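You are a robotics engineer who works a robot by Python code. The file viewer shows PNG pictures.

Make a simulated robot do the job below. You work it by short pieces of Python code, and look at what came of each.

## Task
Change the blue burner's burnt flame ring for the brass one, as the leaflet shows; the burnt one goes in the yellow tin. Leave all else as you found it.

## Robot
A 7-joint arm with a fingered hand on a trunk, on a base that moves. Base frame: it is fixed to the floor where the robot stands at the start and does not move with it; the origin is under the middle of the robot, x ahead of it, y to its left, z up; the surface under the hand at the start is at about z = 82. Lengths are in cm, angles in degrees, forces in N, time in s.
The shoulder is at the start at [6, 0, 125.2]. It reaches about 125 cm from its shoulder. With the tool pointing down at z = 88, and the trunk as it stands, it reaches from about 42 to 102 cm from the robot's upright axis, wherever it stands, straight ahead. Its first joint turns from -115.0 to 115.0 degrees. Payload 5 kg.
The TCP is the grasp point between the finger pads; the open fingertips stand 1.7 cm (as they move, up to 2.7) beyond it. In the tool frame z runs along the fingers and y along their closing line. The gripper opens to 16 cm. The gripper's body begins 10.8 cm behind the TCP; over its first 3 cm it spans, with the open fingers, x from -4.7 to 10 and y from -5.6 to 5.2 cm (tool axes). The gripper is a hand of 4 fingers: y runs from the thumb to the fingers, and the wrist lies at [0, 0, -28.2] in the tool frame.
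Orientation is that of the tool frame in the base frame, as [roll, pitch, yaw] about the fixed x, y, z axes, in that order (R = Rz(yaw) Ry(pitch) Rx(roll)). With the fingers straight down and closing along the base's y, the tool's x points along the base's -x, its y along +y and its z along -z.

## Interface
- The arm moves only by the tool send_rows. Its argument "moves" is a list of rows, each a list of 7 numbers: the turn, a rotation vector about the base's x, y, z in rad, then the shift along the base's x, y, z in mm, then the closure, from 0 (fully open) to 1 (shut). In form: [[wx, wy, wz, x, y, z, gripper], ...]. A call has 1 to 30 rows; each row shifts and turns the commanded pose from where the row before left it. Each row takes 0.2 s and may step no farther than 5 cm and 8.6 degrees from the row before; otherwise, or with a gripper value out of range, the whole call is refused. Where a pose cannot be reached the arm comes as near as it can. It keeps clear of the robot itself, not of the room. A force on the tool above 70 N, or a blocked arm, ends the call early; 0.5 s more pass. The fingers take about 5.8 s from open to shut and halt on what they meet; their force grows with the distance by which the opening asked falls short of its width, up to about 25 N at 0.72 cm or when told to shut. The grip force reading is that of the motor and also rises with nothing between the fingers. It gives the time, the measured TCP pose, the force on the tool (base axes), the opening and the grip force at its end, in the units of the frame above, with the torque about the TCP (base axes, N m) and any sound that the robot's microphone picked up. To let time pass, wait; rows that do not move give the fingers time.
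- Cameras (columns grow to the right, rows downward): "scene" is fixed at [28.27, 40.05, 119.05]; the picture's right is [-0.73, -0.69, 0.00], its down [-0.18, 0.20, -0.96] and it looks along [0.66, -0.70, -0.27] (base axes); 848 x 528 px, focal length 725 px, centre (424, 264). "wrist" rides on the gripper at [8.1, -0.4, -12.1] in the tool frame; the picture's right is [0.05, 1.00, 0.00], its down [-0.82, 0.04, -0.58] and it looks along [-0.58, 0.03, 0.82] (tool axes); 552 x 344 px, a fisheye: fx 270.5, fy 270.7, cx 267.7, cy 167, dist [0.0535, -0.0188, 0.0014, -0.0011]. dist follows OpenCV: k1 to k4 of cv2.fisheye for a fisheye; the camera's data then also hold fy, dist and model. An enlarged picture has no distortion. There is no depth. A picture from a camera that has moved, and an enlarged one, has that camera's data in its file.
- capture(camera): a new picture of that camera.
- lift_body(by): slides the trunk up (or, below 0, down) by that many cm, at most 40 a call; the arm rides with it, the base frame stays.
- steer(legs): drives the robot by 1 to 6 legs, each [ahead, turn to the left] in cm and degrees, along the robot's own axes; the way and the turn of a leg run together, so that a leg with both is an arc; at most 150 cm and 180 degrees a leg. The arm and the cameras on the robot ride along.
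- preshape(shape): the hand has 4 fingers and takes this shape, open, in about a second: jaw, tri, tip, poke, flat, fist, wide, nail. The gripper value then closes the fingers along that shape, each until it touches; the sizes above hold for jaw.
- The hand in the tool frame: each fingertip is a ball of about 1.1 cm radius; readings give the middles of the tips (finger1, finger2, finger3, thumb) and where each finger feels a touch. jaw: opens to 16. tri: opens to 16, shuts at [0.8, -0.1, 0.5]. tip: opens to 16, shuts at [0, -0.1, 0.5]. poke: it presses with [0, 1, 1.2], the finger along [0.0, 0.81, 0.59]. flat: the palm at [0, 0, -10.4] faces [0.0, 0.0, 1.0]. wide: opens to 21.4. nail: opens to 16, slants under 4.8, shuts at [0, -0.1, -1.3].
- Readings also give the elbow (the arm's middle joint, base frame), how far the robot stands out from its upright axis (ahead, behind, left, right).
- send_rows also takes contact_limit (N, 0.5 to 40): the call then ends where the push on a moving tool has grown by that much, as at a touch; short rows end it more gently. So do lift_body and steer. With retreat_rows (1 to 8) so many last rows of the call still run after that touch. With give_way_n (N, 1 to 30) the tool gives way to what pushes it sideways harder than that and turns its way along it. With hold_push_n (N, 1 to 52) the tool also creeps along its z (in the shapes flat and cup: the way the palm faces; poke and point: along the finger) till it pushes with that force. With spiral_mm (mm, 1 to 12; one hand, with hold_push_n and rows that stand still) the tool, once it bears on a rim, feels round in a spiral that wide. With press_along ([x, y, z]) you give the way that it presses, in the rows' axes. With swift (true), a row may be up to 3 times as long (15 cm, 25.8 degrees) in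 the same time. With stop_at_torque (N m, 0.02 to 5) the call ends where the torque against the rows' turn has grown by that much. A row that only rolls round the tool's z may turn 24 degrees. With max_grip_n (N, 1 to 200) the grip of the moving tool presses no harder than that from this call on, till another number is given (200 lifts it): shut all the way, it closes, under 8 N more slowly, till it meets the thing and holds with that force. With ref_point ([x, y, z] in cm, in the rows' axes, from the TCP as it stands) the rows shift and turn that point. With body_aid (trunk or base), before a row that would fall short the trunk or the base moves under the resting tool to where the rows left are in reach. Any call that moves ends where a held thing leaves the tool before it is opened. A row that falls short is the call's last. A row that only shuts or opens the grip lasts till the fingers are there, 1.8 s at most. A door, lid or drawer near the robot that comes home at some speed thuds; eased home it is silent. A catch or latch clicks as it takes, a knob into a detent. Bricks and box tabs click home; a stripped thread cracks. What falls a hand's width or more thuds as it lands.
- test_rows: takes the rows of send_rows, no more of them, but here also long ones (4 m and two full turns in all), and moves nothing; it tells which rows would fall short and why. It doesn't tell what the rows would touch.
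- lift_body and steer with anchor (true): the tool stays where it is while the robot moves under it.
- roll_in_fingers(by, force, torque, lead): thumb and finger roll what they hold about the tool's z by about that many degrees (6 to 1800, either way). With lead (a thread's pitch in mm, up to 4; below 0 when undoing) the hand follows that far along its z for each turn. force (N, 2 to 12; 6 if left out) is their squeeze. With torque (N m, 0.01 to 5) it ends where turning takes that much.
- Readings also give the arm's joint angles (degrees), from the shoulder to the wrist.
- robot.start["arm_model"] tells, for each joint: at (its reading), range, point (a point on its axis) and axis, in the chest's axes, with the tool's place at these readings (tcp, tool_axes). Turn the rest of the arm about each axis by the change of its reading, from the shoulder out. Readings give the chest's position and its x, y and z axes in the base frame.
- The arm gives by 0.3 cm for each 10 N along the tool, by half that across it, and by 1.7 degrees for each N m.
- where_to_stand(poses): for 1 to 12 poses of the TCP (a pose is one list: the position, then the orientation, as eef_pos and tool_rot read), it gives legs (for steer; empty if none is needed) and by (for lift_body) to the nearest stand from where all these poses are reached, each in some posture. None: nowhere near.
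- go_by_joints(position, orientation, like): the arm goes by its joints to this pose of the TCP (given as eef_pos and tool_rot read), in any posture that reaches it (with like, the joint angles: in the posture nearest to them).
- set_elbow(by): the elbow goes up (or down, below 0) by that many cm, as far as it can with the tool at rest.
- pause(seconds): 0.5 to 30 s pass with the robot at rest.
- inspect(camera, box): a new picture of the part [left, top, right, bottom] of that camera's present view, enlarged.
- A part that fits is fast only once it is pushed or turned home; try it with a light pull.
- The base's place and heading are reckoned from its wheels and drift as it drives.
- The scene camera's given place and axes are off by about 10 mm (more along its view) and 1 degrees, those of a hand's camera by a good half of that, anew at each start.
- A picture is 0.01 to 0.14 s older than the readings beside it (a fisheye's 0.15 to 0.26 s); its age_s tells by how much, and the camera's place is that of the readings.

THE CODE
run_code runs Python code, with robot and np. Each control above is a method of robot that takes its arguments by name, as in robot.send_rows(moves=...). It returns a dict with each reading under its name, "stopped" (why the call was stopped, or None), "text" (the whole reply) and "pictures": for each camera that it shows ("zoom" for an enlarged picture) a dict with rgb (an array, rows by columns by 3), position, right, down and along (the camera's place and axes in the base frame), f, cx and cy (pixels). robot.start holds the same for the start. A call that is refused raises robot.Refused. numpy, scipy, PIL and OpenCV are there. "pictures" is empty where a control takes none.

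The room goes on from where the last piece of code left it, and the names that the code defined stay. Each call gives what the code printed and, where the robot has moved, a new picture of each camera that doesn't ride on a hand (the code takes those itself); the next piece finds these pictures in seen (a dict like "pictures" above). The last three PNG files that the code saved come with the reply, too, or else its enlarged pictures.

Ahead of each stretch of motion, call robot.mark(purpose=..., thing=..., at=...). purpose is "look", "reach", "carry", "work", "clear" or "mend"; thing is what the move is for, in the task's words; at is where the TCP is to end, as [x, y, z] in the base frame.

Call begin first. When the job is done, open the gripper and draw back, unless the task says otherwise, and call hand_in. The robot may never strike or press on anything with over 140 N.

Request:
begin()

```text
The code runs in /workdir/runs/start0.
clock: 0.0
eef_pos: [60.84, -32.57, 110.45]
tool_rot: [180.0, 0.1, 180.0]
ft_force: [-0.4, -0.8, 0.0]
torque: [0.04, 0.01, 0.02]
width: 15.99
grasp_force: 0.0
shape: jaw
fingertips: [[2.99, 9.03, 0.73], [-0.09, 9.02, 0.69], [-3.05, 8.99, 0.69], [0.04, -9.1, 0.37]]
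joint angles: [48.6, 29.8, 23.1, 105.5, -15.2, 47.7, -107.9]
elbow: [25.73, -19.91, 166.82]
trunk travel left (down, up): [-60.7, 38.3]
robot x, y, heading: [-0.31, 0.43, -0.3]
stands out: [67.2, 31.0, 35.0, 43.3]
chest position: [-0.03, -0.03, 125.25]
chest axes: [[1.0, 0.0, -0.0001], [0.0, 1.0, 0.0001], [0.0001, -0.0001, 1.0]]
at 0 s; pictures: scene
```

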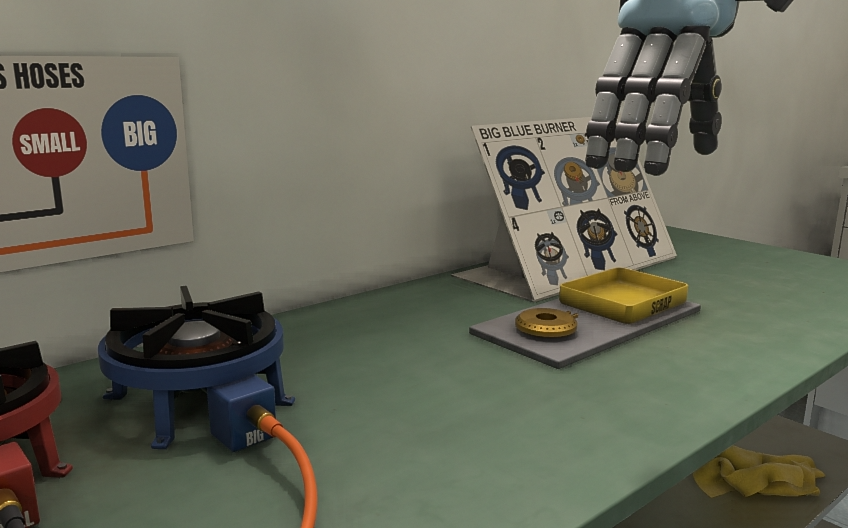

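```python
from PIL import Image
import json
def save(p,name):
    Image.fromarray(p['rgb']).save(name)
print({k:v for k,v in robot.start.items() if k not in('pictures',)})
z1=robot.inspect(camera='scene',box=[460,100,700,310])['pictures']['zoom']; save(z1,'a.png')
z2=robot.inspect(camera='scene',box=[80,270,320,470])['pictures']['zoom']; save(z2,'b.png')
w=robot.capture(camera='wrist')['pictures']['wrist']; save(w,'c.png')
print({k:v for k,v in w.items() if k!='rgb'})
print({k:v for k,v in z1.items() if k!='rgb'}, z1['rgb'].shape)
```

```text
{'stopped': None, 'text': 'clock: 0.0\neef_pos: [60.84, -32.57, 110.45]\ntool_rot: [180.0, 0.1, 180.0]\nft_force: [-0.4, -0.8, 0.0]\ntorque: [0.04, 0.01, 0.02]\nwidth: 15.99\ngrasp_force: 0.0\nshape: jaw\nfingertips: [[2.99, 9.03, 0.73], [-0.09, 9.02, 0.69], [-3.05, 8.99, 0.69], [0.04, -9.1, 0.37]]\njoint angles: [48.6, 29.8, 23.1, 105.5, -15.2, 47.7, -107.9]\nelbow: [25.73, -19.91, 166.82]\ntrunk travel left (down, up): [-60.7, 38.3]\nrobot x, y, heading: [-0.31, 0.43, -0.3]\nstands out: [67.2, 31.0, 35.0, 43.3]\nchest position: [-0.03, -0.03, 125.25]\nchest axes: [[1.0, 0.0, -0.0001], [0.0, 1.0, 0.0001], [0.0001, -0.0001, 1.0]]', 'clock': 0.0, 'eef_pos': [60.84, -32.57, 110.45], 'tool_rot': [180.0, 0.1, 180.0], 'ft_force': [-0.4, -0.8, 0.0], 'torque': [0.04, 0.01, 0.02], 'width': 15.99, 'grasp_force': 0.0, 'shape': 'jaw', 'fingertips': [[2.99, 9.03, 0.73], [-0.09, 9.02, 0.69], [-3.05, 8.99, 0.69], [0.04, -9.1, 0.37]], 'joint angles': [48.6, 29.8, 23.1, 105.5, -15.2, 47.7, -107.9], 'elbow': [25.73, -19.91, 166.82], 'trunk travel left (down, up)': [-60.7, 38.3], 'robot x, y, heading': [-0.31, 0.43, -0.3], 'stands out': [67.2, 31.0, 35.0, 43.3], 'chest position': [-0.03, -0.03, 125.25], 'chest axes': [[1.0, 0.0, -0.0001], [0.0, 1.0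, 0.0001], [0.0001, -0.0001, 1.0]], 'arm_model': {'at': [48.56, 29.8, 23.08, 105.48, -15.19, 47.74, -107.92], 'range': [[-112.0, 112.0], [-18.0, 155.0], [-147.0, 147.0], [2.0, 147.0], [-164.0, 164.0], [-115.0, 115.0], [-172.0, 172.0]], 'point': [[5.99, 0.01, -9.99], [5.99, 0.01, 0.01], [10.92, -5.57, 13.0], [25.96, -20.05, 41.35], [38.67, -25.34, 34.53], [60.75, -32.47, 13.46], [60.75, -32.46, 6.46]], 'axis': [[0.0001, -0.0001, -1.0], [0.7497, 0.6618, 0.0], [0.3289, -0.3725, 0.8678], [0.4645, 0.8639, 0.1948], [0.7046, -0.2273, -0.6722], [0.3078, 0.9515, 0.0009], [0.0007, 0.0007, -1.0]], 'slides': [False, False, False, False, False, False, False], 'tcp': [60.77, -32.45, -14.71], 'tool_axes': [[-1.0, 0.0, -0.0007], [0.0, 1.0, 0.0007], [0.0007, 0.0007, -1.0]]}}
{'position': array([ 52.67, -32.82, 122.6 ]), 'right': array([-0.0509,  0.9987,  0.0019]), 'down': array([0.8145, 0.0404, 0.5788]), 'along': array([ 0.578 ,  0.031 , -0.8154]), 'f': 270.5, 'cx': 267.7, 'cy': 167.0, 'fy': 270.7, 'dist': array([ 0.0535, -0.0188,  0.0014, -0.0011]), 'model': 'fisheye', 'age_s': 0.233}
{'position': array([ 28.27,  40.05, 119.05]), 'right': array([-0.7286, -0.685 ,  0.    ]), 'down': array([-0.1838,  0.1956, -0.9633]), 'along': array([ 0.6598, -0.7019, -0.2684]), 'f': 1823.7, 'cx': 31.8, 'cy': 412.3, 'age_s': 0.104} (528, 848, 3)
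at 0 s; pictures: a.png, b.png, c.png
```

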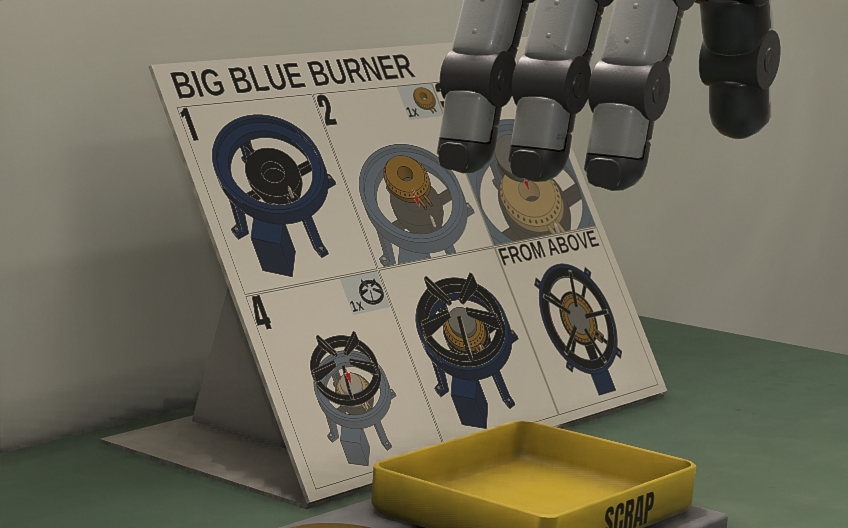

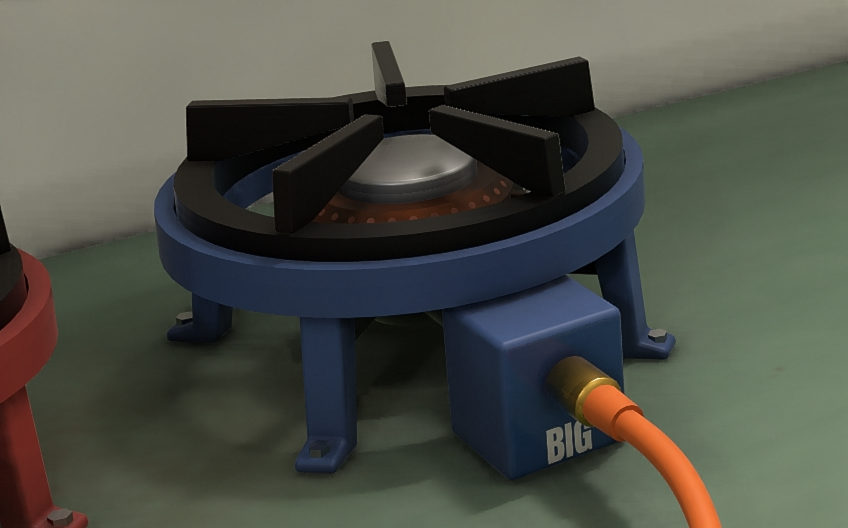

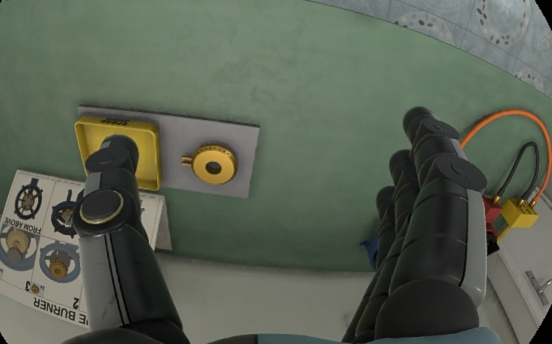

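```python
def insp(cam,box,name):
    p=robot.inspect(camera=cam,box=box)['pictures']['zoom']; save(p,name); return p
z1=insp('scene',[480,130,620,218],'a.png')
z2=insp('scene',[520,190,680,290],'b.png')
z3=insp('wrist',[0,165,160,330],'c.png')
```

```text
at 0 s; pictures: a.png, b.png, c.png
```

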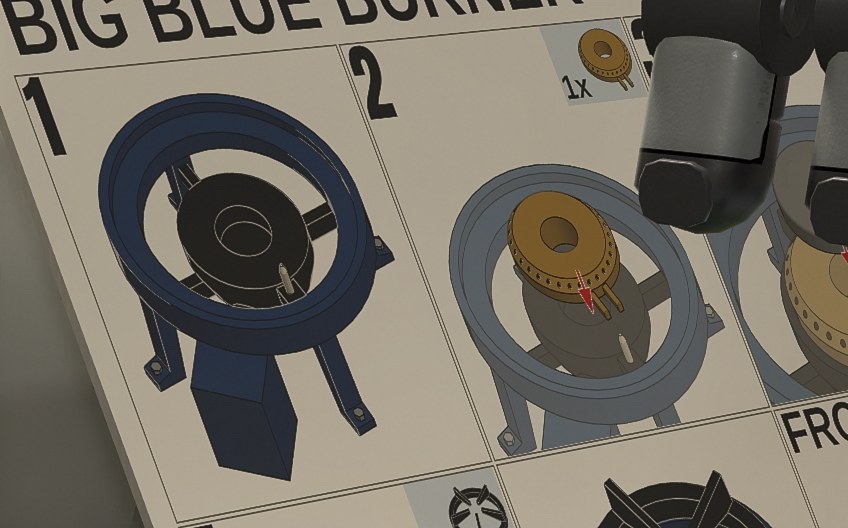

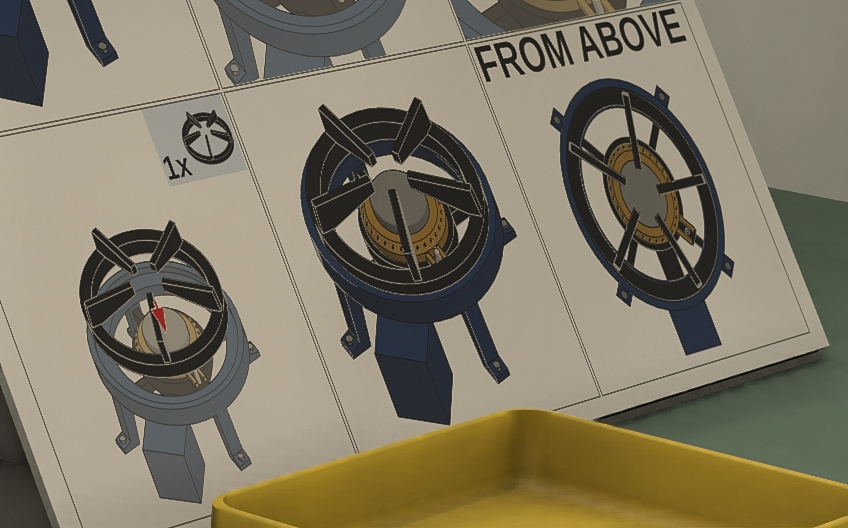

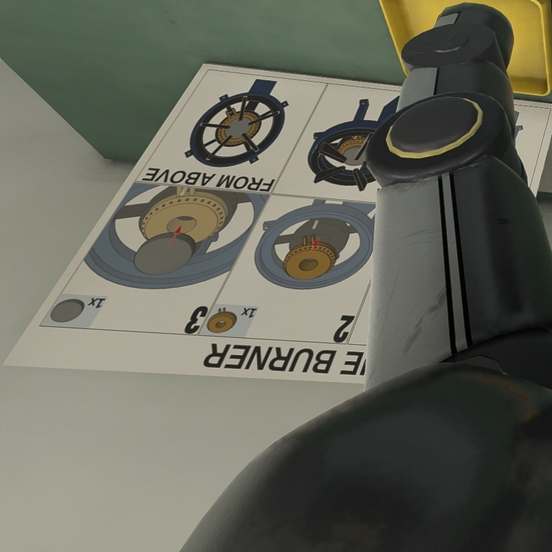

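```python
zr_s=insp('scene',[490,285,630,373],'a.png')
zr_w=insp('wrist',[165,133,265,195],'b.png')
zb_s=insp('scene',[120,280,260,368],'c.png')
for p in (zr_s,zr_w,zb_s): print({k:v for k,v in p.items() if k!='rgb'})
```

```text
{'position': array([ 28.27,  40.05, 119.05]), 'right': array([-0.7286, -0.685 ,  0.    ]), 'down': array([-0.1838,  0.1956, -0.9633]), 'along': array([ 0.6598, -0.7019, -0.2684]), 'f': 4352.0, 'cx': -392.0, 'cy': -126.0, 'age_s': 0.104}
{'position': array([ 52.67, -32.82, 122.6 ]), 'right': array([-0.0509,  0.9987,  0.0019]), 'down': array([0.8145, 0.0404, 0.5788]), 'along': array([ 0.578 ,  0.031 , -0.8154]), 'f': 1423.1, 'cx': 565.7, 'cy': 292.4, 'age_s': 0.233}
{'position': array([ 28.27,  40.05, 119.05]), 'right': array([-0.7286, -0.685 ,  0.    ]), 'down': array([-0.1838,  0.1956, -0.9633]), 'along': array([ 0.6598, -0.7019, -0.2684]), 'f': 4352.0, 'cx': 1828.0, 'cy': -96.0, 'age_s': 0.104}
at 0 s; pictures: a.png, b.png, c.png
```

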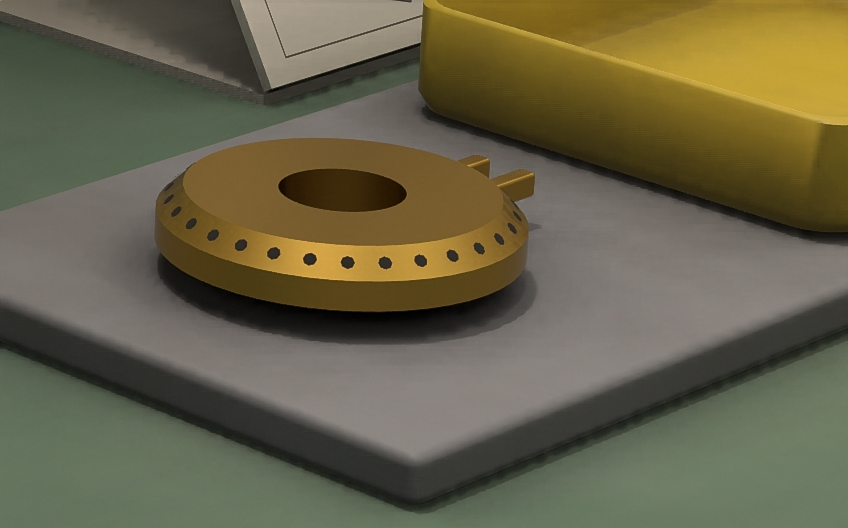

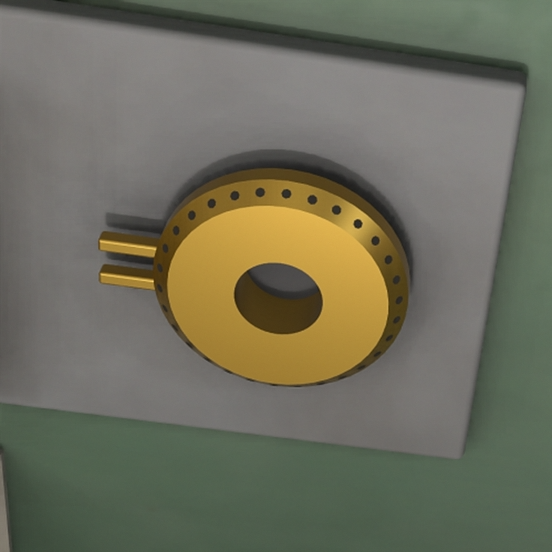

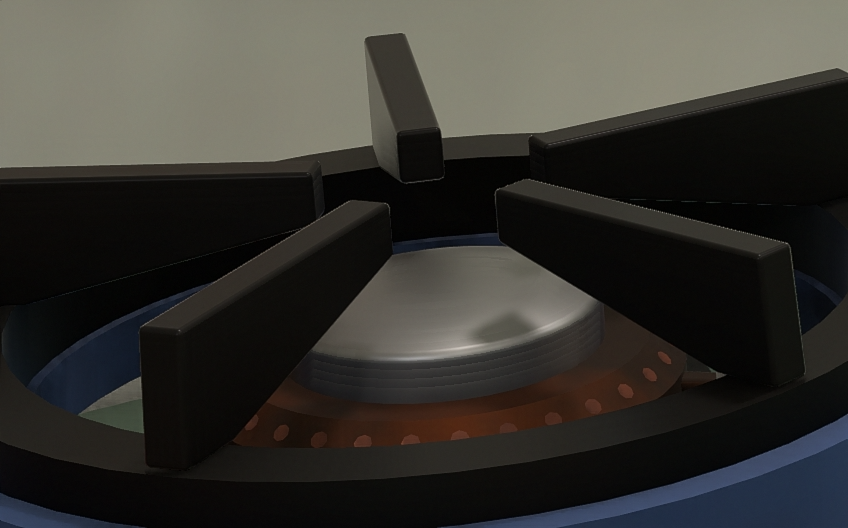

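```python
import cv2
from scipy.spatial.transform import Rotation as Rot
from scipy.optimize import least_squares
np.set_printoptions(precision=2,suppress=True)
def ray(p,u,v):
    if p.get('model')=='fisheye':
        K=np.array([[p['f'],0,p['cx']],[0,p['fy'],p['cy']],[0,0,1.]])
        x,y=cv2.fisheye.undistortPoints(np.array([[[u,v]]],float),K,np.array(p['dist'],float))[0,0]
    else:
        x=(u-p['cx'])/p['f']; y=(v-p['cy'])/p['f']
    d=x*np.array(p['right'])+y*np.array(p['down'])+np.array(p['along'])
    return np.array(p['position'],float),d/np.linalg.norm(d)
def onz(p,u,v,z):
    o,d=ray(p,u,v); return o+d*(z-o[2])/d[2]
def proj(p,P):
    P=np.atleast_2d(P)-np.array(p['position'])
    c=np.stack([P@np.array(p['right']),P@np.array(p['down']),P@np.array(p['along'])],1)
    if p.get('model')=='fisheye':
        r=np.hypot(c[:,0],c[:,1]); th=np.arctan2(r,c[:,2]); k=p['dist']
        td=th*(1+k[0]*th**2+k[1]*th**4+k[2]*th**6+k[3]*th**8)
        return np.stack([p['cx']+p['f']*td*c[:,0]/r,p['cy']+p['fy']*td*c[:,1]/r],1)
    return np.stack([p['cx']+p['f']*c[:,0]/c[:,2],p['cy']+p['f']*c[:,1]/c[:,2]],1)
def tri(*obs):
    A=np.zeros((3,3));b=np.zeros(3);rs=[]
    for p,u,v in obs:
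        o,d=ray(p,u,v);M=np.eye(3)-np.outer(d,d);A+=M;b+=M@o;rs.append((o,M))
    X=np.linalg.solve(A,b)
    return X,[round(float(np.linalg.norm(M@(X-o))),2) for o,M in rs]
print('ring hole top',tri((zr_s,342.5,190),(zr_w,278.5,298)))
print('fork tip near',tri((zr_s,531,172),(zr_w,101,238)))
print('fork tip far',tri((zr_s,486,157),(zr_w,102,272)))
print('board corner',tri((zr_s,415,460),(zr_w,526,84)))
s0=robot.capture(camera='scene')['pictures']['scene']
print('board corner2',tri((s0,470,327),(zr_w,462,458)))
print('board corner bottom z=82',onz(zr_s,415,503,82), onz(zr_w,528,68,82))
zb2=insp('scene',[80,270,320,470],'a.png')
for n,(u,v) in dict(f1=(318,458),f2=(658,342),f3=(184,325)).items(): print(n,onz(zb2,u,v,82.6))
for n,(u,v) in dict(a=(0,368),b=(450,272),c=(680,228),d=(847,260),e=(847,345),f=(585,527)).items(): print('table',n,onz(s0,u,v,82))
```

```text
ring hole top (array([ 80.49, -40.64,  84.92]), [0.36, 0.36])
fork tip near (array([ 78.89, -46.32,  84.28]), [0.41, 0.41])
fork tip far (array([ 80.23, -46.47,  84.29]), [0.41, 0.41])
board corner (array([ 73.35, -32.84,  82.8 ]), [0.32, 0.32])
board corner2 (array([ 89.23, -34.7 ,  82.72]), [0.39, 0.39])
board corner bottom z=82 [ 73.55 -32.72  82.  ] [ 72.86 -32.9   82.  ]
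f1 [91.54 10.99 82.6 ]
f2 [90.17 -3.64 82.6 ]
f3 [106.45   9.41  82.6 ]
table a [124.82  15.13  82.  ]
table b [112.14 -56.12  82.  ]
table c [  97.43 -120.08   82.  ]
table d [  61.49 -115.21   82.  ]
table e [ 49.39 -66.33  82.  ]
table f [54.15 -6.92 82.  ]
at 0 s; pictures: a.png
```

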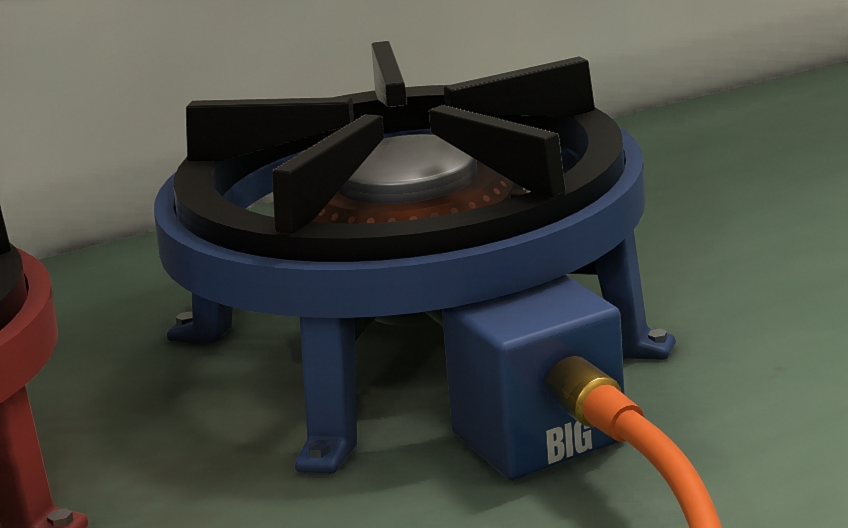

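```python
outer=np.array([(188,103),(282,172),(552,136),(585,59),(380,42)],float)
inner=np.array([(350,99),(375,117),(437,109),(447,88),(395,82)],float)
def fins(c,R,ph,z): 
    a=np.radians(ph+72*np.arange(5)); return np.stack([c[0]+R*np.cos(a),c[1]+R*np.sin(a),np.full(5,z)],1)
def res(q):
    return np.r_[(proj(zb2,fins(q[:2],q[3],q[5],q[2]))-outer).ravel(),(proj(zb2,fins(q[:2],q[4],q[5],q[2]))-inner).ravel(),3*(q[0]-98.3)]
r=least_squares(res,[98,3,95,10,3,80]);print(r.x,r.fun)
c=r.x[:2]
def hz(p,u,v,R,near=True,c=c):
    o,d=ray(p,u,v); a=d[:2]@d[:2]; b=2*d[:2]@(o[:2]-c); cc=(o[:2]-c)@(o[:2]-c)-R*R
    t=(-b+(-1 if near else 1)*np.sqrt(b*b-4*a*cc))/2/a; return o+t*d
def tang(p,u,v,c=c):
    o,d=ray(p,u,v); t=(c-o[:2])@d[:2]/(d[:2]@d[:2]); P=o+t*d; return P, round(np.linalg.norm(P[:2]-c),2)
print('blue outer',tang(zb2,155,210),tang(zb2,644,165))
print('grate outer',tang(zb2,174,185),tang(zb2,623,143))
print('grate inner',tang(zb2,213,180),tang(zb2,587,145))
print('cap',tang(zb_s,603,295),tang(zb_s,297,335))
print('ring',tang(zb_s,686,365))
print('blue top near',hz(zb2,400,265,10.9),'bottom',hz(zb2,400,313,10.9))
print('grate top near',hz(zb2,400,232,10),'')
print('cap top near',hz(zb_s,450,360,2.9),'bottom',hz(zb_s,450,402,2.9))
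cb=np.array([80.49,-40.64])
for n,(u,v) in dict(l=(155,215),r=(529,235),tl=(182,180),tr=(504,200),hl=(278,187),hr=(407,192)).items(): print(n,tang(zr_s,u,v,cb))
cb=onz(zr_s,342.5,190,84.92)[:2]
print(hz(zr_s,342,245,3.55,c=cb),hz(zr_s,342,281,4.1,c=cb),hz(zr_s,342,311,4.1,c=cb))
for n,(u,v,z) in dict(l=(152,275,84.3),r=(409,295,84.3),tl=(167,285,84.9),tr=(389,305,84.9),hl=(234,295,84.9),hr=(323,302,84.9)).items(): print(n,onz(zr_w,u,v,z))
for yaw in (180,150,120,90,210,240,270):
    print(yaw,robot.where_to_stand(poses=[[98.3,2.9,90,180,0,yaw],[98.3,2.9,108,180,0,yaw],[80,-41,84,180,0,yaw],[79,-58,95,180,0,yaw]])['text'])
```

```text
[98.3   2.73 93.18  8.51  2.08 48.37] [ 0.63  1.94 -0.82 -0.52  0.66 -0.86 -0.17 -1.4   0.48  0.63 -0.53  1.34
 -1.04 -1.8  -0.62 -1.64  1.    0.3   0.55  2.19  0.  ]
blue outer (array([101.78,  11.8 ,  89.97]), np.float64(9.71)) (array([92.71, -5.22, 89.5 ]), np.float64(9.72))
grate outer (array([101.58,  11.02,  90.86]), np.float64(8.91)) (array([93.27, -4.6 , 90.54]), np.float64(8.89))
grate inner (array([101.18,   9.63,  90.78]), np.float64(7.47)) (array([94.23, -3.43, 90.51]), np.float64(7.39))
cap (array([96.89,  0.3 , 90.34]), np.float64(2.82)) (array([99.44,  5.05, 90.21]), np.float64(2.58))
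ring (array([96.13, -0.87, 88.82]), np.float64(4.21))
blue top near [88.95  8.34 90.38] bottom [89.03  8.47 88.48]
grate top near [89.7   7.83 91.3 ] 
cap top near [95.73  4.08 90.45] bottom [95.76  4.14 89.66]
l (array([ 84.2 , -37.98,  84.32]), np.float64(4.56))
r (array([ 77.09, -42.65,  84.37]), np.float64(3.95))
tl (array([ 83.73, -38.34,  85.2 ]), np.float64(3.97))
tr (array([ 77.62, -42.36,  85.17]), np.float64(3.34))
hl (array([ 81.96, -39.65,  85.12]), np.float64(1.77))
hr (array([ 79.51, -41.26,  85.18]), np.float64(1.16))
[ 79.1  -38.03  84.87] [ 78.77 -37.59  84.22] [ 78.74 -37.61  83.51]
l [ 79.79 -44.91  84.3 ]
r [ 80.18 -36.53  84.3 ]
tl [ 79.74 -44.28  84.9 ]
tr [ 80.18 -37.13  84.9 ]
hl [ 80.03 -42.15  84.9 ]
hr [ 80.17 -39.28  84.9 ]
180 legs: [[22.5, 0.0]]
by: 0.0
150 legs: [[22.5, 0.0]]
by: 0.0
120 legs: [[22.5, 0.0]]
by: 0.0
90 legs: [[22.5, 0.0]]
by: 0.0
210 legs: [[22.5, 0.0]]
by: 0.0
240 legs: [[22.5, 0.0]]
by: 0.0
270 legs: [[22.5, 0.0]]
by: 0.0
at 0 s; pictures: scene
```

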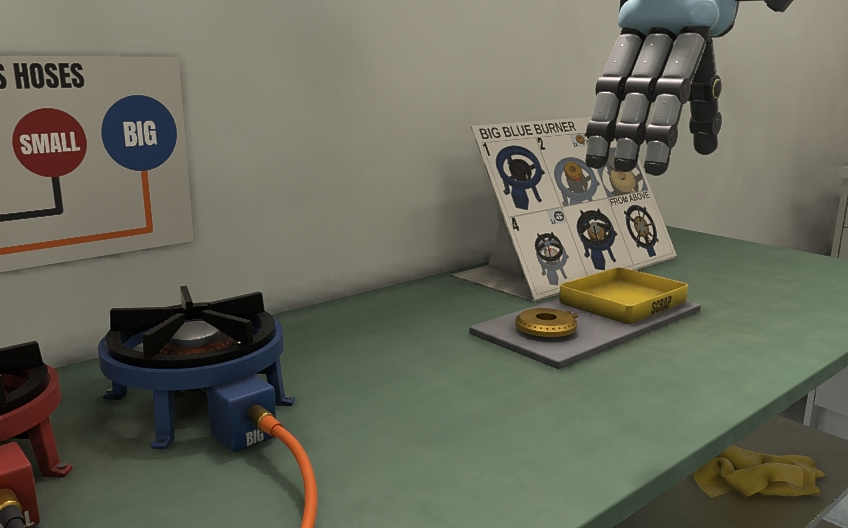

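```python
S={}
def show(r,keys=('clock','eef_pos','tool_rot','ft_force','torque','width','grasp_force','fingertips','joint angles')):
    S.update({k:v for k,v in r.items() if k!='pictures'}); print(r['text']); 
    if r.get('stopped'): print('STOPPED',r['stopped'])
    return r
robot.mark(purpose='reach',thing='pan support of the blue burner',at=[72.8,-32.6,110.4])
r=show(robot.steer(legs=[[12,0]]))
r=show(robot.preshape(shape='tip'))
w1=robot.capture(camera='wrist')['pictures']['wrist']; save(w1,'a.png')
zr_w1=insp('wrist',[150,30,270,130],'b.png')
```

```text
clock: 1.5
eef_pos: [72.87, -32.47, 110.47]
tool_rot: [180.0, 0.1, 180.0]
ft_force: [0.4, 0.7, -0.4]
torque: [-0.02, 0.03, -0.06]
width: 15.99
grasp_force: 0.0
shape: jaw
fingertips: [[2.99, 9.03, 0.73], [-0.09, 9.02, 0.69], [-3.05, 8.99, 0.69], [0.04, -9.1, 0.37]]
joint angles: [48.6, 29.8, 23.1, 105.5, -15.2, 47.8, -107.9]
elbow: [37.82, -20.06, 166.67]
trunk travel left (down, up): [-60.7, 38.3]
robot x, y, heading: [12.06, -0.05, 0.0]
stands out: [67.3, 31.0, 35.0, 43.3]
chest position: [12.03, -0.0, 125.15]
chest axes: [[1.0, 0.0007, -0.0007], [-0.0007, 1.0, 0.0001], [0.0007, -0.0001, 1.0]]
clock: 2.4
eef_pos: [72.61, -32.46, 110.58]
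tool_rot: [180.0, 0.1, 180.0]
ft_force: [0.2, 0.2, -0.6]
torque: [0.02, 0.03, 0.01]
width: 15.99
grasp_force: 0.1
shape: tip
fingertips: [[2.96, 12.04, -1.29], [-0.09, 9.02, 0.69], [-3.0, 12.09, -1.17], [0.03, -9.29, 0.38]]
joint angles: [48.6, 29.8, 23.1, 105.5, -15.2, 47.7, -107.9]
elbow: [37.82, -20.06, 166.67]
trunk travel left (down, up): [-60.7, 38.3]
robot x, y, heading: [12.01, -0.05, 0.0]
stands out: [67.2, 31.0, 35.0, 43.3]
chest position: [11.94, -0.05, 125.2]
chest axes: [[1.0, 0.0007, -0.0001], [-0.0007, 1.0, 0.0001], [0.0001, -0.0001, 1.0]]
at 2 s; pictures: scene, a.png, b.png
```

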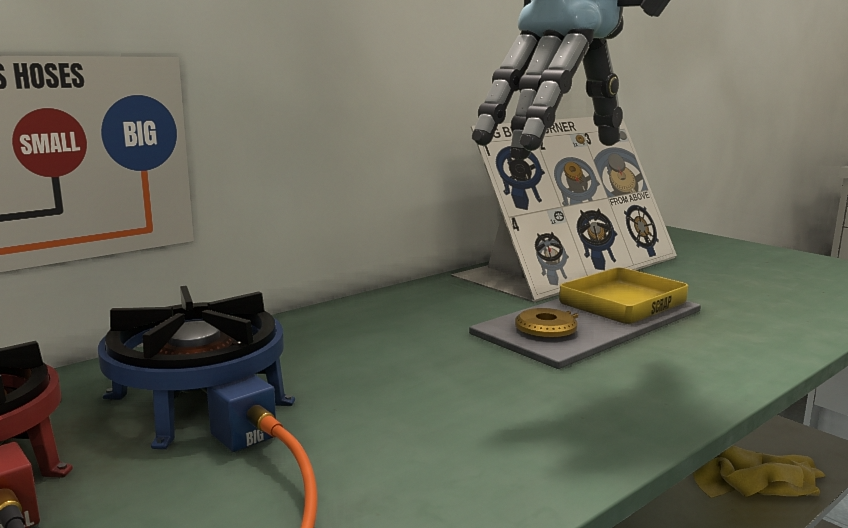

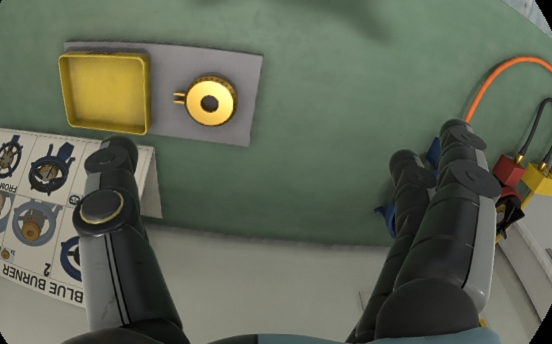

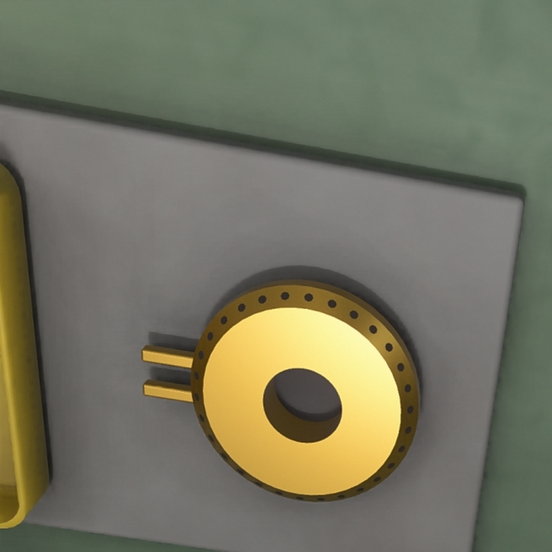

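```python
zt_w1=insp('wrist',[50,30,180,150],'t.png')
def Rm(rpy): return Rot.from_euler('xyz',rpy,degrees=True)
G={'c':0.0}
def plan(wps,vmax=4.0,wmax=7.0,cmax=0.06,ease=True):
    """wps: list of (pos, rpy or yaw or None, closure or None) -> smooth rows"""
    P=[np.array(S['eef_pos'],float)];Rs=[Rm(S['tool_rot'])];C=[G['c']]
    for p,o,c in wps:
        P.append(np.array(p,float))
        Rs.append(Rs[-1] if o is None else Rm([180,0,o] if np.isscalar(o) else o))
        C.append(C[-1] if c is None else c)
    T=[0]
    for i in range(1,len(P)):
        T.append(T[-1]+max(np.linalg.norm(P[i]-P[i-1])/vmax,np.degrees((Rs[i]*Rs[i-1].inv()).magnitude())/wmax,abs(C[i]-C[i-1])/cmax,1e-3))
    tot=T[-1]
    n=int(np.ceil(tot+(1.6 if ease else 0)))
    w=np.ones(n)
    if ease and n>=3:
        w[0]=w[-1]=0.4
        if n>=5: w[1]=w[-2]=0.8
    ts=np.cumsum(w)/w.sum()*tot
    rows=[];pp,rp=P[0],Rs[0]
    for t in ts:
        i=min(max(np.searchsorted(T,t-1e-9),1),len(P)-1);f=(t-T[i-1])/(T[i]-T[i-1])
        p=P[i-1]+f*(P[i]-P[i-1]);rr=Rot.from_rotvec(f*(Rs[i]*Rs[i-1].inv()).as_rotvec())*Rs[i-1];c=C[i-1]+f*(C[i]-C[i-1])
        rows.append([*map(float,(rr*rp.inv()).as_rotvec()),*map(float,(p-pp)*10),float(min(max(c,0),1))]);pp,rp=p,rr
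    return rows
def send(rows,**k):
    r=robot.send_rows(moves=rows,**k);G['c']=rows[-1][6];return show(r)
def go(wps,vmax=4.0,wmax=7.0,cmax=0.06,still=0,ease=True,**k):
    rows=plan(wps,vmax,wmax,cmax,ease);rows+=[[0,0,0,0,0,0,rows[-1][6]]]*still
    return send(rows,**k)
def clo(w): return 1-w/16.
wps=[([98.6,2.7,102.5],192.4,clo(5.6))]
print(robot.test_rows(moves=plan(wps,cmax=0.04))['text'])
robot.mark(purpose='reach',thing='pan support of the blue burner',at=[98.6,2.7,102.5])
r=go(wps,cmax=0.04)
w2=robot.capture(camera='wrist')['pictures']['wrist']; save(w2,'a.png')
zg_w=insp('wrist',[140,0,400,230],'b.png')
zg_s=insp('scene',[70,170,330,400],'c.png')
S2=dict(S)
```

```text
every row is in reach
fingertips at the last pose, as now bent (base frame): [[93.1, 13.8, 103.7], [96.7, 11.5, 101.8], [99.0, 15.1, 103.7], [100.7, -6.4, 102.0]]
clock: 6.5
eef_pos: [98.65, 2.66, 102.33]
tool_rot: [-179.8, -0.4, -167.7]
ft_force: [-0.6, -1.1, 0.2]
torque: [-0.01, 0.02, 0.01]
width: 5.62
grasp_force: 0.1
shape: tip
fingertips: [[3.05, 12.1, -1.25], [0.02, 3.69, 0.52], [-2.99, 12.22, -1.17], [0.0, -4.2, 0.37]]
joint angles: [11.6, 52.2, 23.2, 75.7, -22.1, 56.8, -86.4]
elbow: [59.61, -6.74, 152.56]
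joints allow a turn about the tool's z of: [300.0, -100.0]
trunk travel left (down, up): [-60.7, 38.3]
robot x, y, heading: [12.01, -0.05, 0.0]
stands out: [93.0, 31.0, 35.0, 35.0]
chest position: [11.95, -0.04, 125.2]
chest axes: [[1.0, 0.0006, -0.0001], [-0.0006, 1.0, 0.0001], [0.0001, -0.0001, 1.0]]
at 6 s; pictures: scene, a.png, b.png, c.png
```

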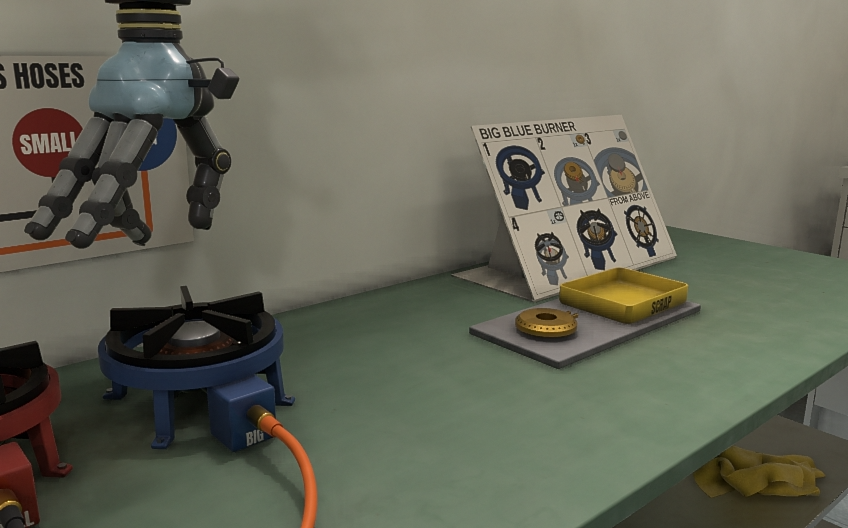

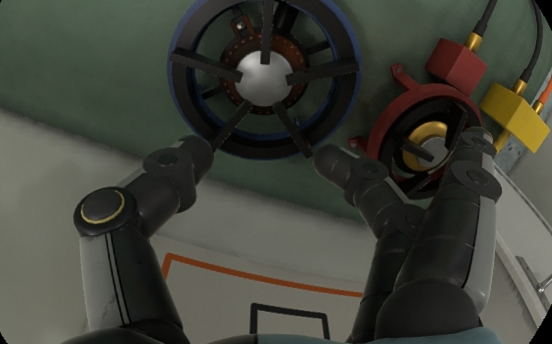

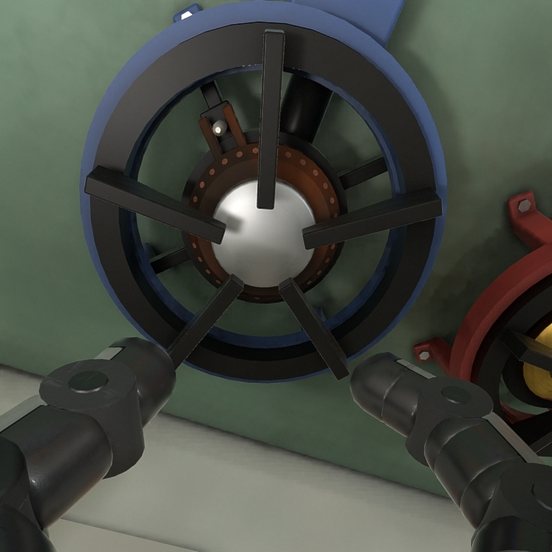

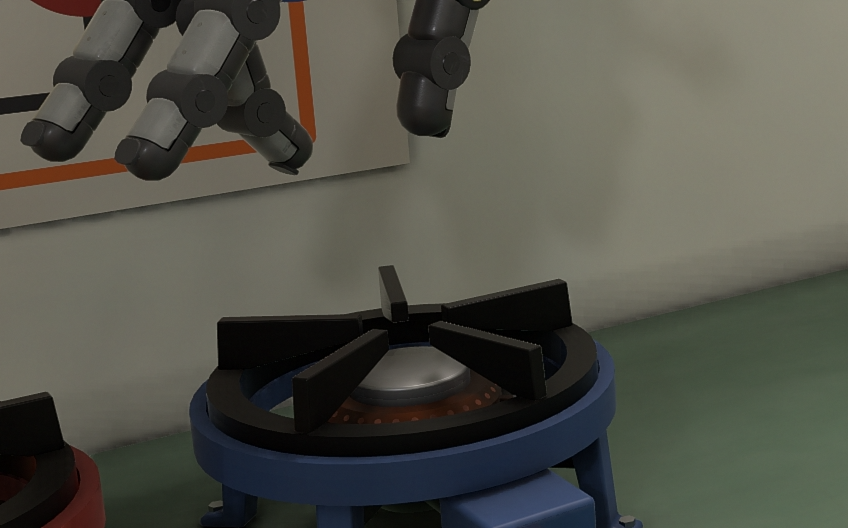

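```python
def bright(p,name,g=0.55,sc=1):
    a=(255*(p['rgb']/255.)**g).astype(np.uint8)
    if sc!=1: a=cv2.resize(a,None,fx=sc,fy=sc,interpolation=cv2.INTER_CUBIC)
    Image.fromarray(a).save(name)
zc_w=insp('wrist',[205,5,325,125],'a.png');bright(zc_w,'a.png',sc=2)
bright(zg_w,'b.png',sc=2)
zf_s=insp('scene',[15,150,235,270],'c.png');bright(zf_s,'c.png')
```

```text
at 6 s; pictures: a.png, b.png, c.png
```

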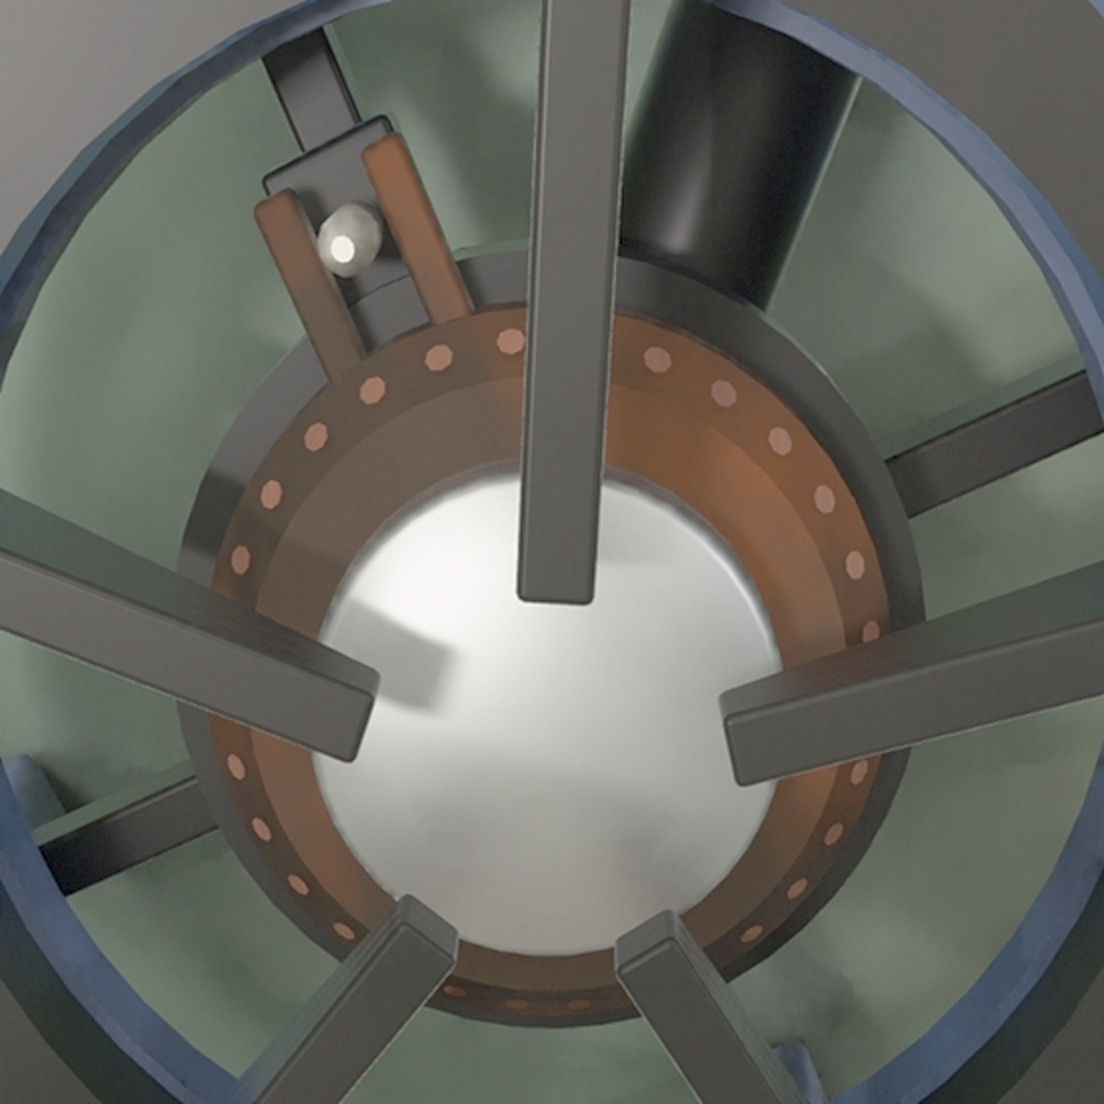

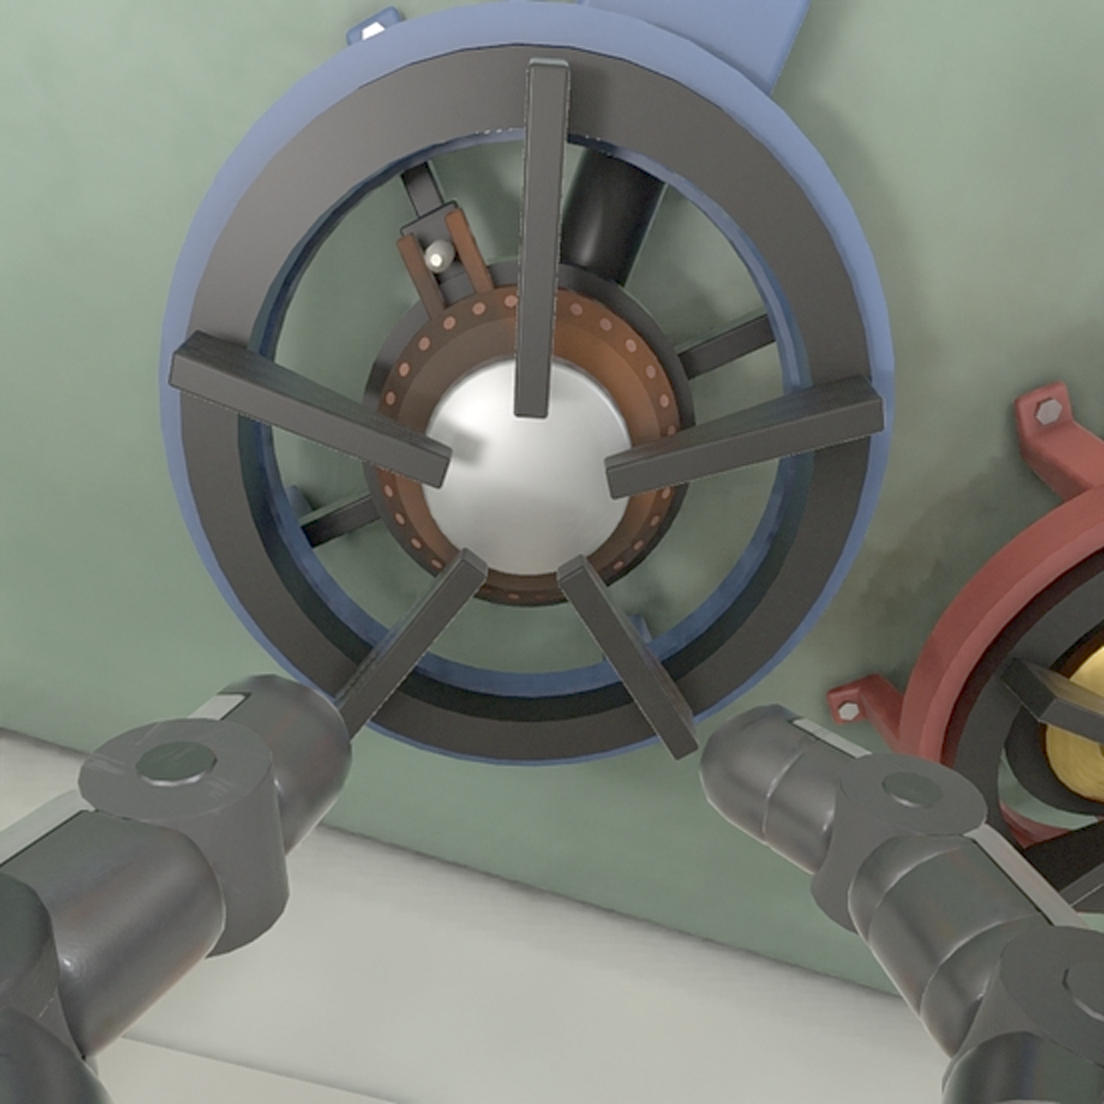

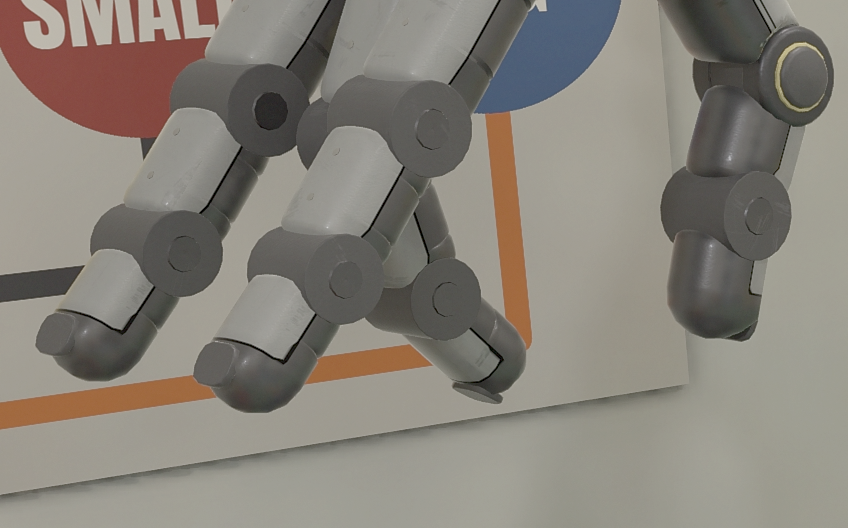

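```python
CT=np.array([8.1,-0.4,-12.1])
def axes(p): return np.stack([p['right'],p['down'],p['along']],1)
def corr(p,q):
    """q: 0-5 scene (dpos in cam axes, drot deg in cam axes), 6-11 wrist"""
    sc=abs(p['position'][0]-28.27)<0.01 and abs(p['position'][1]-40.05)<0.01
    e=q[:6] if sc else q[6:12]
    A=axes(p);A2=A@Rot.from_rotvec(np.radians(e[3:])).as_matrix()
    d={k:v for k,v in p.items()};d['position']=np.array(p['position'])+A@e[:3];d['right'],d['down'],d['along']=A2.T
    return d
def tipsW(s): return np.array(s['eef_pos'])+Rm(s['tool_rot']).apply(np.array(s['fingertips']))
h=lambda u,v:((u+.5)/2-.5,(v+.5)/2-.5)
# fins order A,B,C,D,E
FO=[(zg_w,'i',2,h(531,416)),(zg_w,'o',2,h(549,64)),(zg_w,'i',3,h(445,473)),(zg_w,'o',3,h(173,369)),(zg_w,'i',4,h(476,569)),(zg_w,'i',0,h(570,576)),(zg_w,'o',0,h(687,752)),(zg_w,'i',1,h(612,483)),(zg_w,'o',1,h(883,415)),
(zc_w,'i',2,h(555,602)),(zc_w,'i',3,h(364,730)),(zc_w,'i',4,h(432,940)),(zc_w,'i',0,h(647,957)),(zc_w,'i',1,h(735,753)),
(zb_s,'i',0,(316,166)),(zb_s,'i',1,(372,203)),(zb_s,'i',2,(512,185)),(zb_s,'i',3,(540,142)),(zb_s,'i',4,(420,131)),(zb_s,'o',1,(161,330)),(zb_s,'o',2,(775,249)),(zb_s,'o',4,(385,36)),(zb2,'o',0,(188,103)),(zb2,'o',3,(585,59))]
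t2=tipsW(S2)
KO=[(zf_s,t2[2],(98,334)),(zf_s,t2[0],(259,363)),(zf_s,t2[1],(483,353)),(zf_s,t2[3],(714,291)),(zg_w,t2[1],h(757,763)),(zg_w,t2[3],h(288,737))]
PO={'hole':[(zr_s,342.5,190),(zr_w,278.5,298),(zr_w1,302.5,405)],
'fn':[(zr_s,531,172),(zr_w,101,238),(zr_w1,143,354)],
'ff':[(zr_s,486,157),(zr_w,102,272),(zr_w1,145,389)],
'bc':[(zr_s,415,460),(zr_w,526,84),(zr_w1,524,198)]}
def eres(p,q,X,uv,sig):
    pc=corr(p,q);dist=(X-pc['position'])@pc['along']
    return (proj(pc,X)[0]-np.array(uv))*dist/p['f']/sig
def resid(x):
    q=x[:12];g=x[12:18];R=[q[:6]/np.array([.7,.7,1.2,.7,.7,.7]),q[6:]/np.array([.4,.4,.6,.4,.4,.4])]
    for p,io,k,uv in FO: R.append(eres(p,q,fins(g[:2],g[3] if io=='o' else g[4],g[5],g[2])[k],uv,0.04))
    for p,X,uv in KO: R.append(eres(p,q,X,uv,0.1))
    for i,(n,ob) in enumerate(PO.items()):
        for p,u,v in ob: R.append(eres(p,q,x[18+3*i:21+3*i],(u,v),0.3 if p is zr_w else 0.07))
    return np.concatenate(R)
def solve():
    global Q,GR,PT
    x0=np.r_[np.zeros(12),98.3,2.7,93.2,8.5,2.1,48.4,np.concatenate([tri(*ob)[0] for ob in PO.values()])]
    r=least_squares(resid,x0);sd=np.sqrt(np.diag(np.linalg.inv(r.jac.T@r.jac)))
    Q=r.x[:12];GR=r.x[12:18];PT={n:r.x[18+3*i:21+3*i] for i,n in enumerate(PO)}
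    print('Q',Q,'\nsd',sd[:12],'\ngrate',GR,sd[12:18]);print({n:(PT[n],sd[18+3*i:21+3*i]) for i,n in enumerate(PO)});print('rms',np.sqrt(np.mean(r.fun**2)),'max',np.abs(r.fun).max());return r
rr=solve();print(rr.fun)
pc=corr(zc_w,Q)
a=onz(pc,*h(353,762),GR[2]);b=onz(pc,*h(408,920),GR[2]);print('gap',np.linalg.norm(a-b))
a=onz(pc,*h(518,598),GR[2]);b=onz(pc,*h(594,602),GR[2]);print('thick',np.linalg.norm(a-b))
for n,(u,v) in dict(f1=(318,458),f2=(658,342),f3=(184,325)).items(): print(n,onz(corr(zb2,Q),u,v,82.6))
```

```text
Q [ 0.36  0.21  0.25 -0.07  0.62 -0.2  -0.2  -0.19 -1.11 -0.06 -0.19 -0.21] 
sd [0.41 0.23 0.23 0.16 0.25 0.17 0.11 0.1  0.12 0.28 0.3  0.26] 
grate [97.42  1.74 92.74  8.47  2.07 47.82] [0.1  0.06 0.07 0.04 0.01 0.26]
{'hole': (array([ 79.57, -41.38,  84.88]), array([0.2 , 0.18, 0.21])), 'fn': (array([ 78.16, -47.27,  84.16]), array([0.21, 0.21, 0.23])), 'ff': (array([ 79.49, -47.41,  84.19]), array([0.22, 0.21, 0.23])), 'bc': (array([ 72.38, -33.46,  82.78]), array([0.18, 0.16, 0.19]))}
rms 0.7595992128711715 max 2.755242870827952
[ 0.52  0.31  0.21 -0.11  0.88 -0.29 -0.5  -0.48 -1.84 -0.15 -0.48 -0.52
  0.04  0.04  0.1   1.08 -0.03  0.43  0.17 -0.71 -0.82 -0.32  0.74 -1.13
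  0.83  1.3  -1.06  0.61  0.26 -0.61  0.14 -0.83 -0.42 -0.51 -0.8   0.16
 -0.43 -1.01 -0.51 -0.49 -0.91  0.64 -0.94 -0.47  0.12 -0.11 -0.57 -0.44
 -0.42 -0.06 -0.56 -0.24  0.34  0.36 -0.04 -0.2   0.81  0.79 -0.47 -0.63
  1.54  1.07  1.8   0.03  1.32 -0.47  0.29  0.24  1.11  0.85  2.44  2.76
  0.48  0.08 -0.38 -1.15  0.31  0.65 -0.08 -0.08 -0.56 -0.65  0.11  0.04
 -0.21 -0.12 -0.53 -0.7   0.05 -0.07  1.    0.2  -0.3  -0.99  0.51  1.07]
gap 1.8327826412894623
thick 0.7797584814691614
f1 [90.04 10.31 82.6 ]
f2 [88.64 -4.17 82.6 ]
f3 [104.56   8.68  82.6 ]
at 6 s; pictures: none, as the robot has not moved
```

```python
def overlay(p,curves,name,g=0.55,sc=2,crop=None):
    a=(255*(p['rgb']/255.)**g).astype(np.uint8);a=cv2.resize(a,None,fx=sc,fy=sc,interpolation=cv2.INTER_CUBIC)
    for uv,col in curves:
        pts=((np.array(uv)+.5)*sc-.5)
        if len(pts)==1: cv2.drawMarker(a,tuple(int(round(t)) for t in pts[0]),col,cv2.MARKER_CROSS,12,1)
        else: cv2.polylines(a,[np.round(pts*16).astype(np.int32)],False,col,1,cv2.LINE_AA,4)
    if crop: a=a[crop[1]:crop[3],crop[0]:crop[2]]
    Image.fromarray(a).save(name)
def ball(p,X,r=1.1):
    d=X-p['position'];d/=np.linalg.norm(d);a=np.cross(d,[0.3,0.1,1]);a/=np.linalg.norm(a);b=np.cross(d,a);t=np.linspace(0,2*np.pi,60)[:,None]
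    return proj(p,X+r*(np.cos(t)*a+np.sin(t)*b))
def circ(c,R,z,n=120):
    t=np.linspace(0,2*np.pi,n);return np.stack([c[0]+R*np.cos(t),c[1]+R*np.sin(t),np.full(n,z)],1)
overlay(zg_w,[(ball(zg_w,X),(255,0,0)) for X in t2]+[(ball(corr(zg_w,Q),X),(0,255,0)) for X in t2],'a.png',crop=(0,550,1104,1104))
overlay(zf_s,[(ball(zf_s,X),(255,0,0)) for X in t2]+[(ball(corr(zf_s,Q),X),(0,255,0)) for X in t2],'b.png',sc=1.5)
```

```text
at 6 s; pictures: a.png, b.png
```

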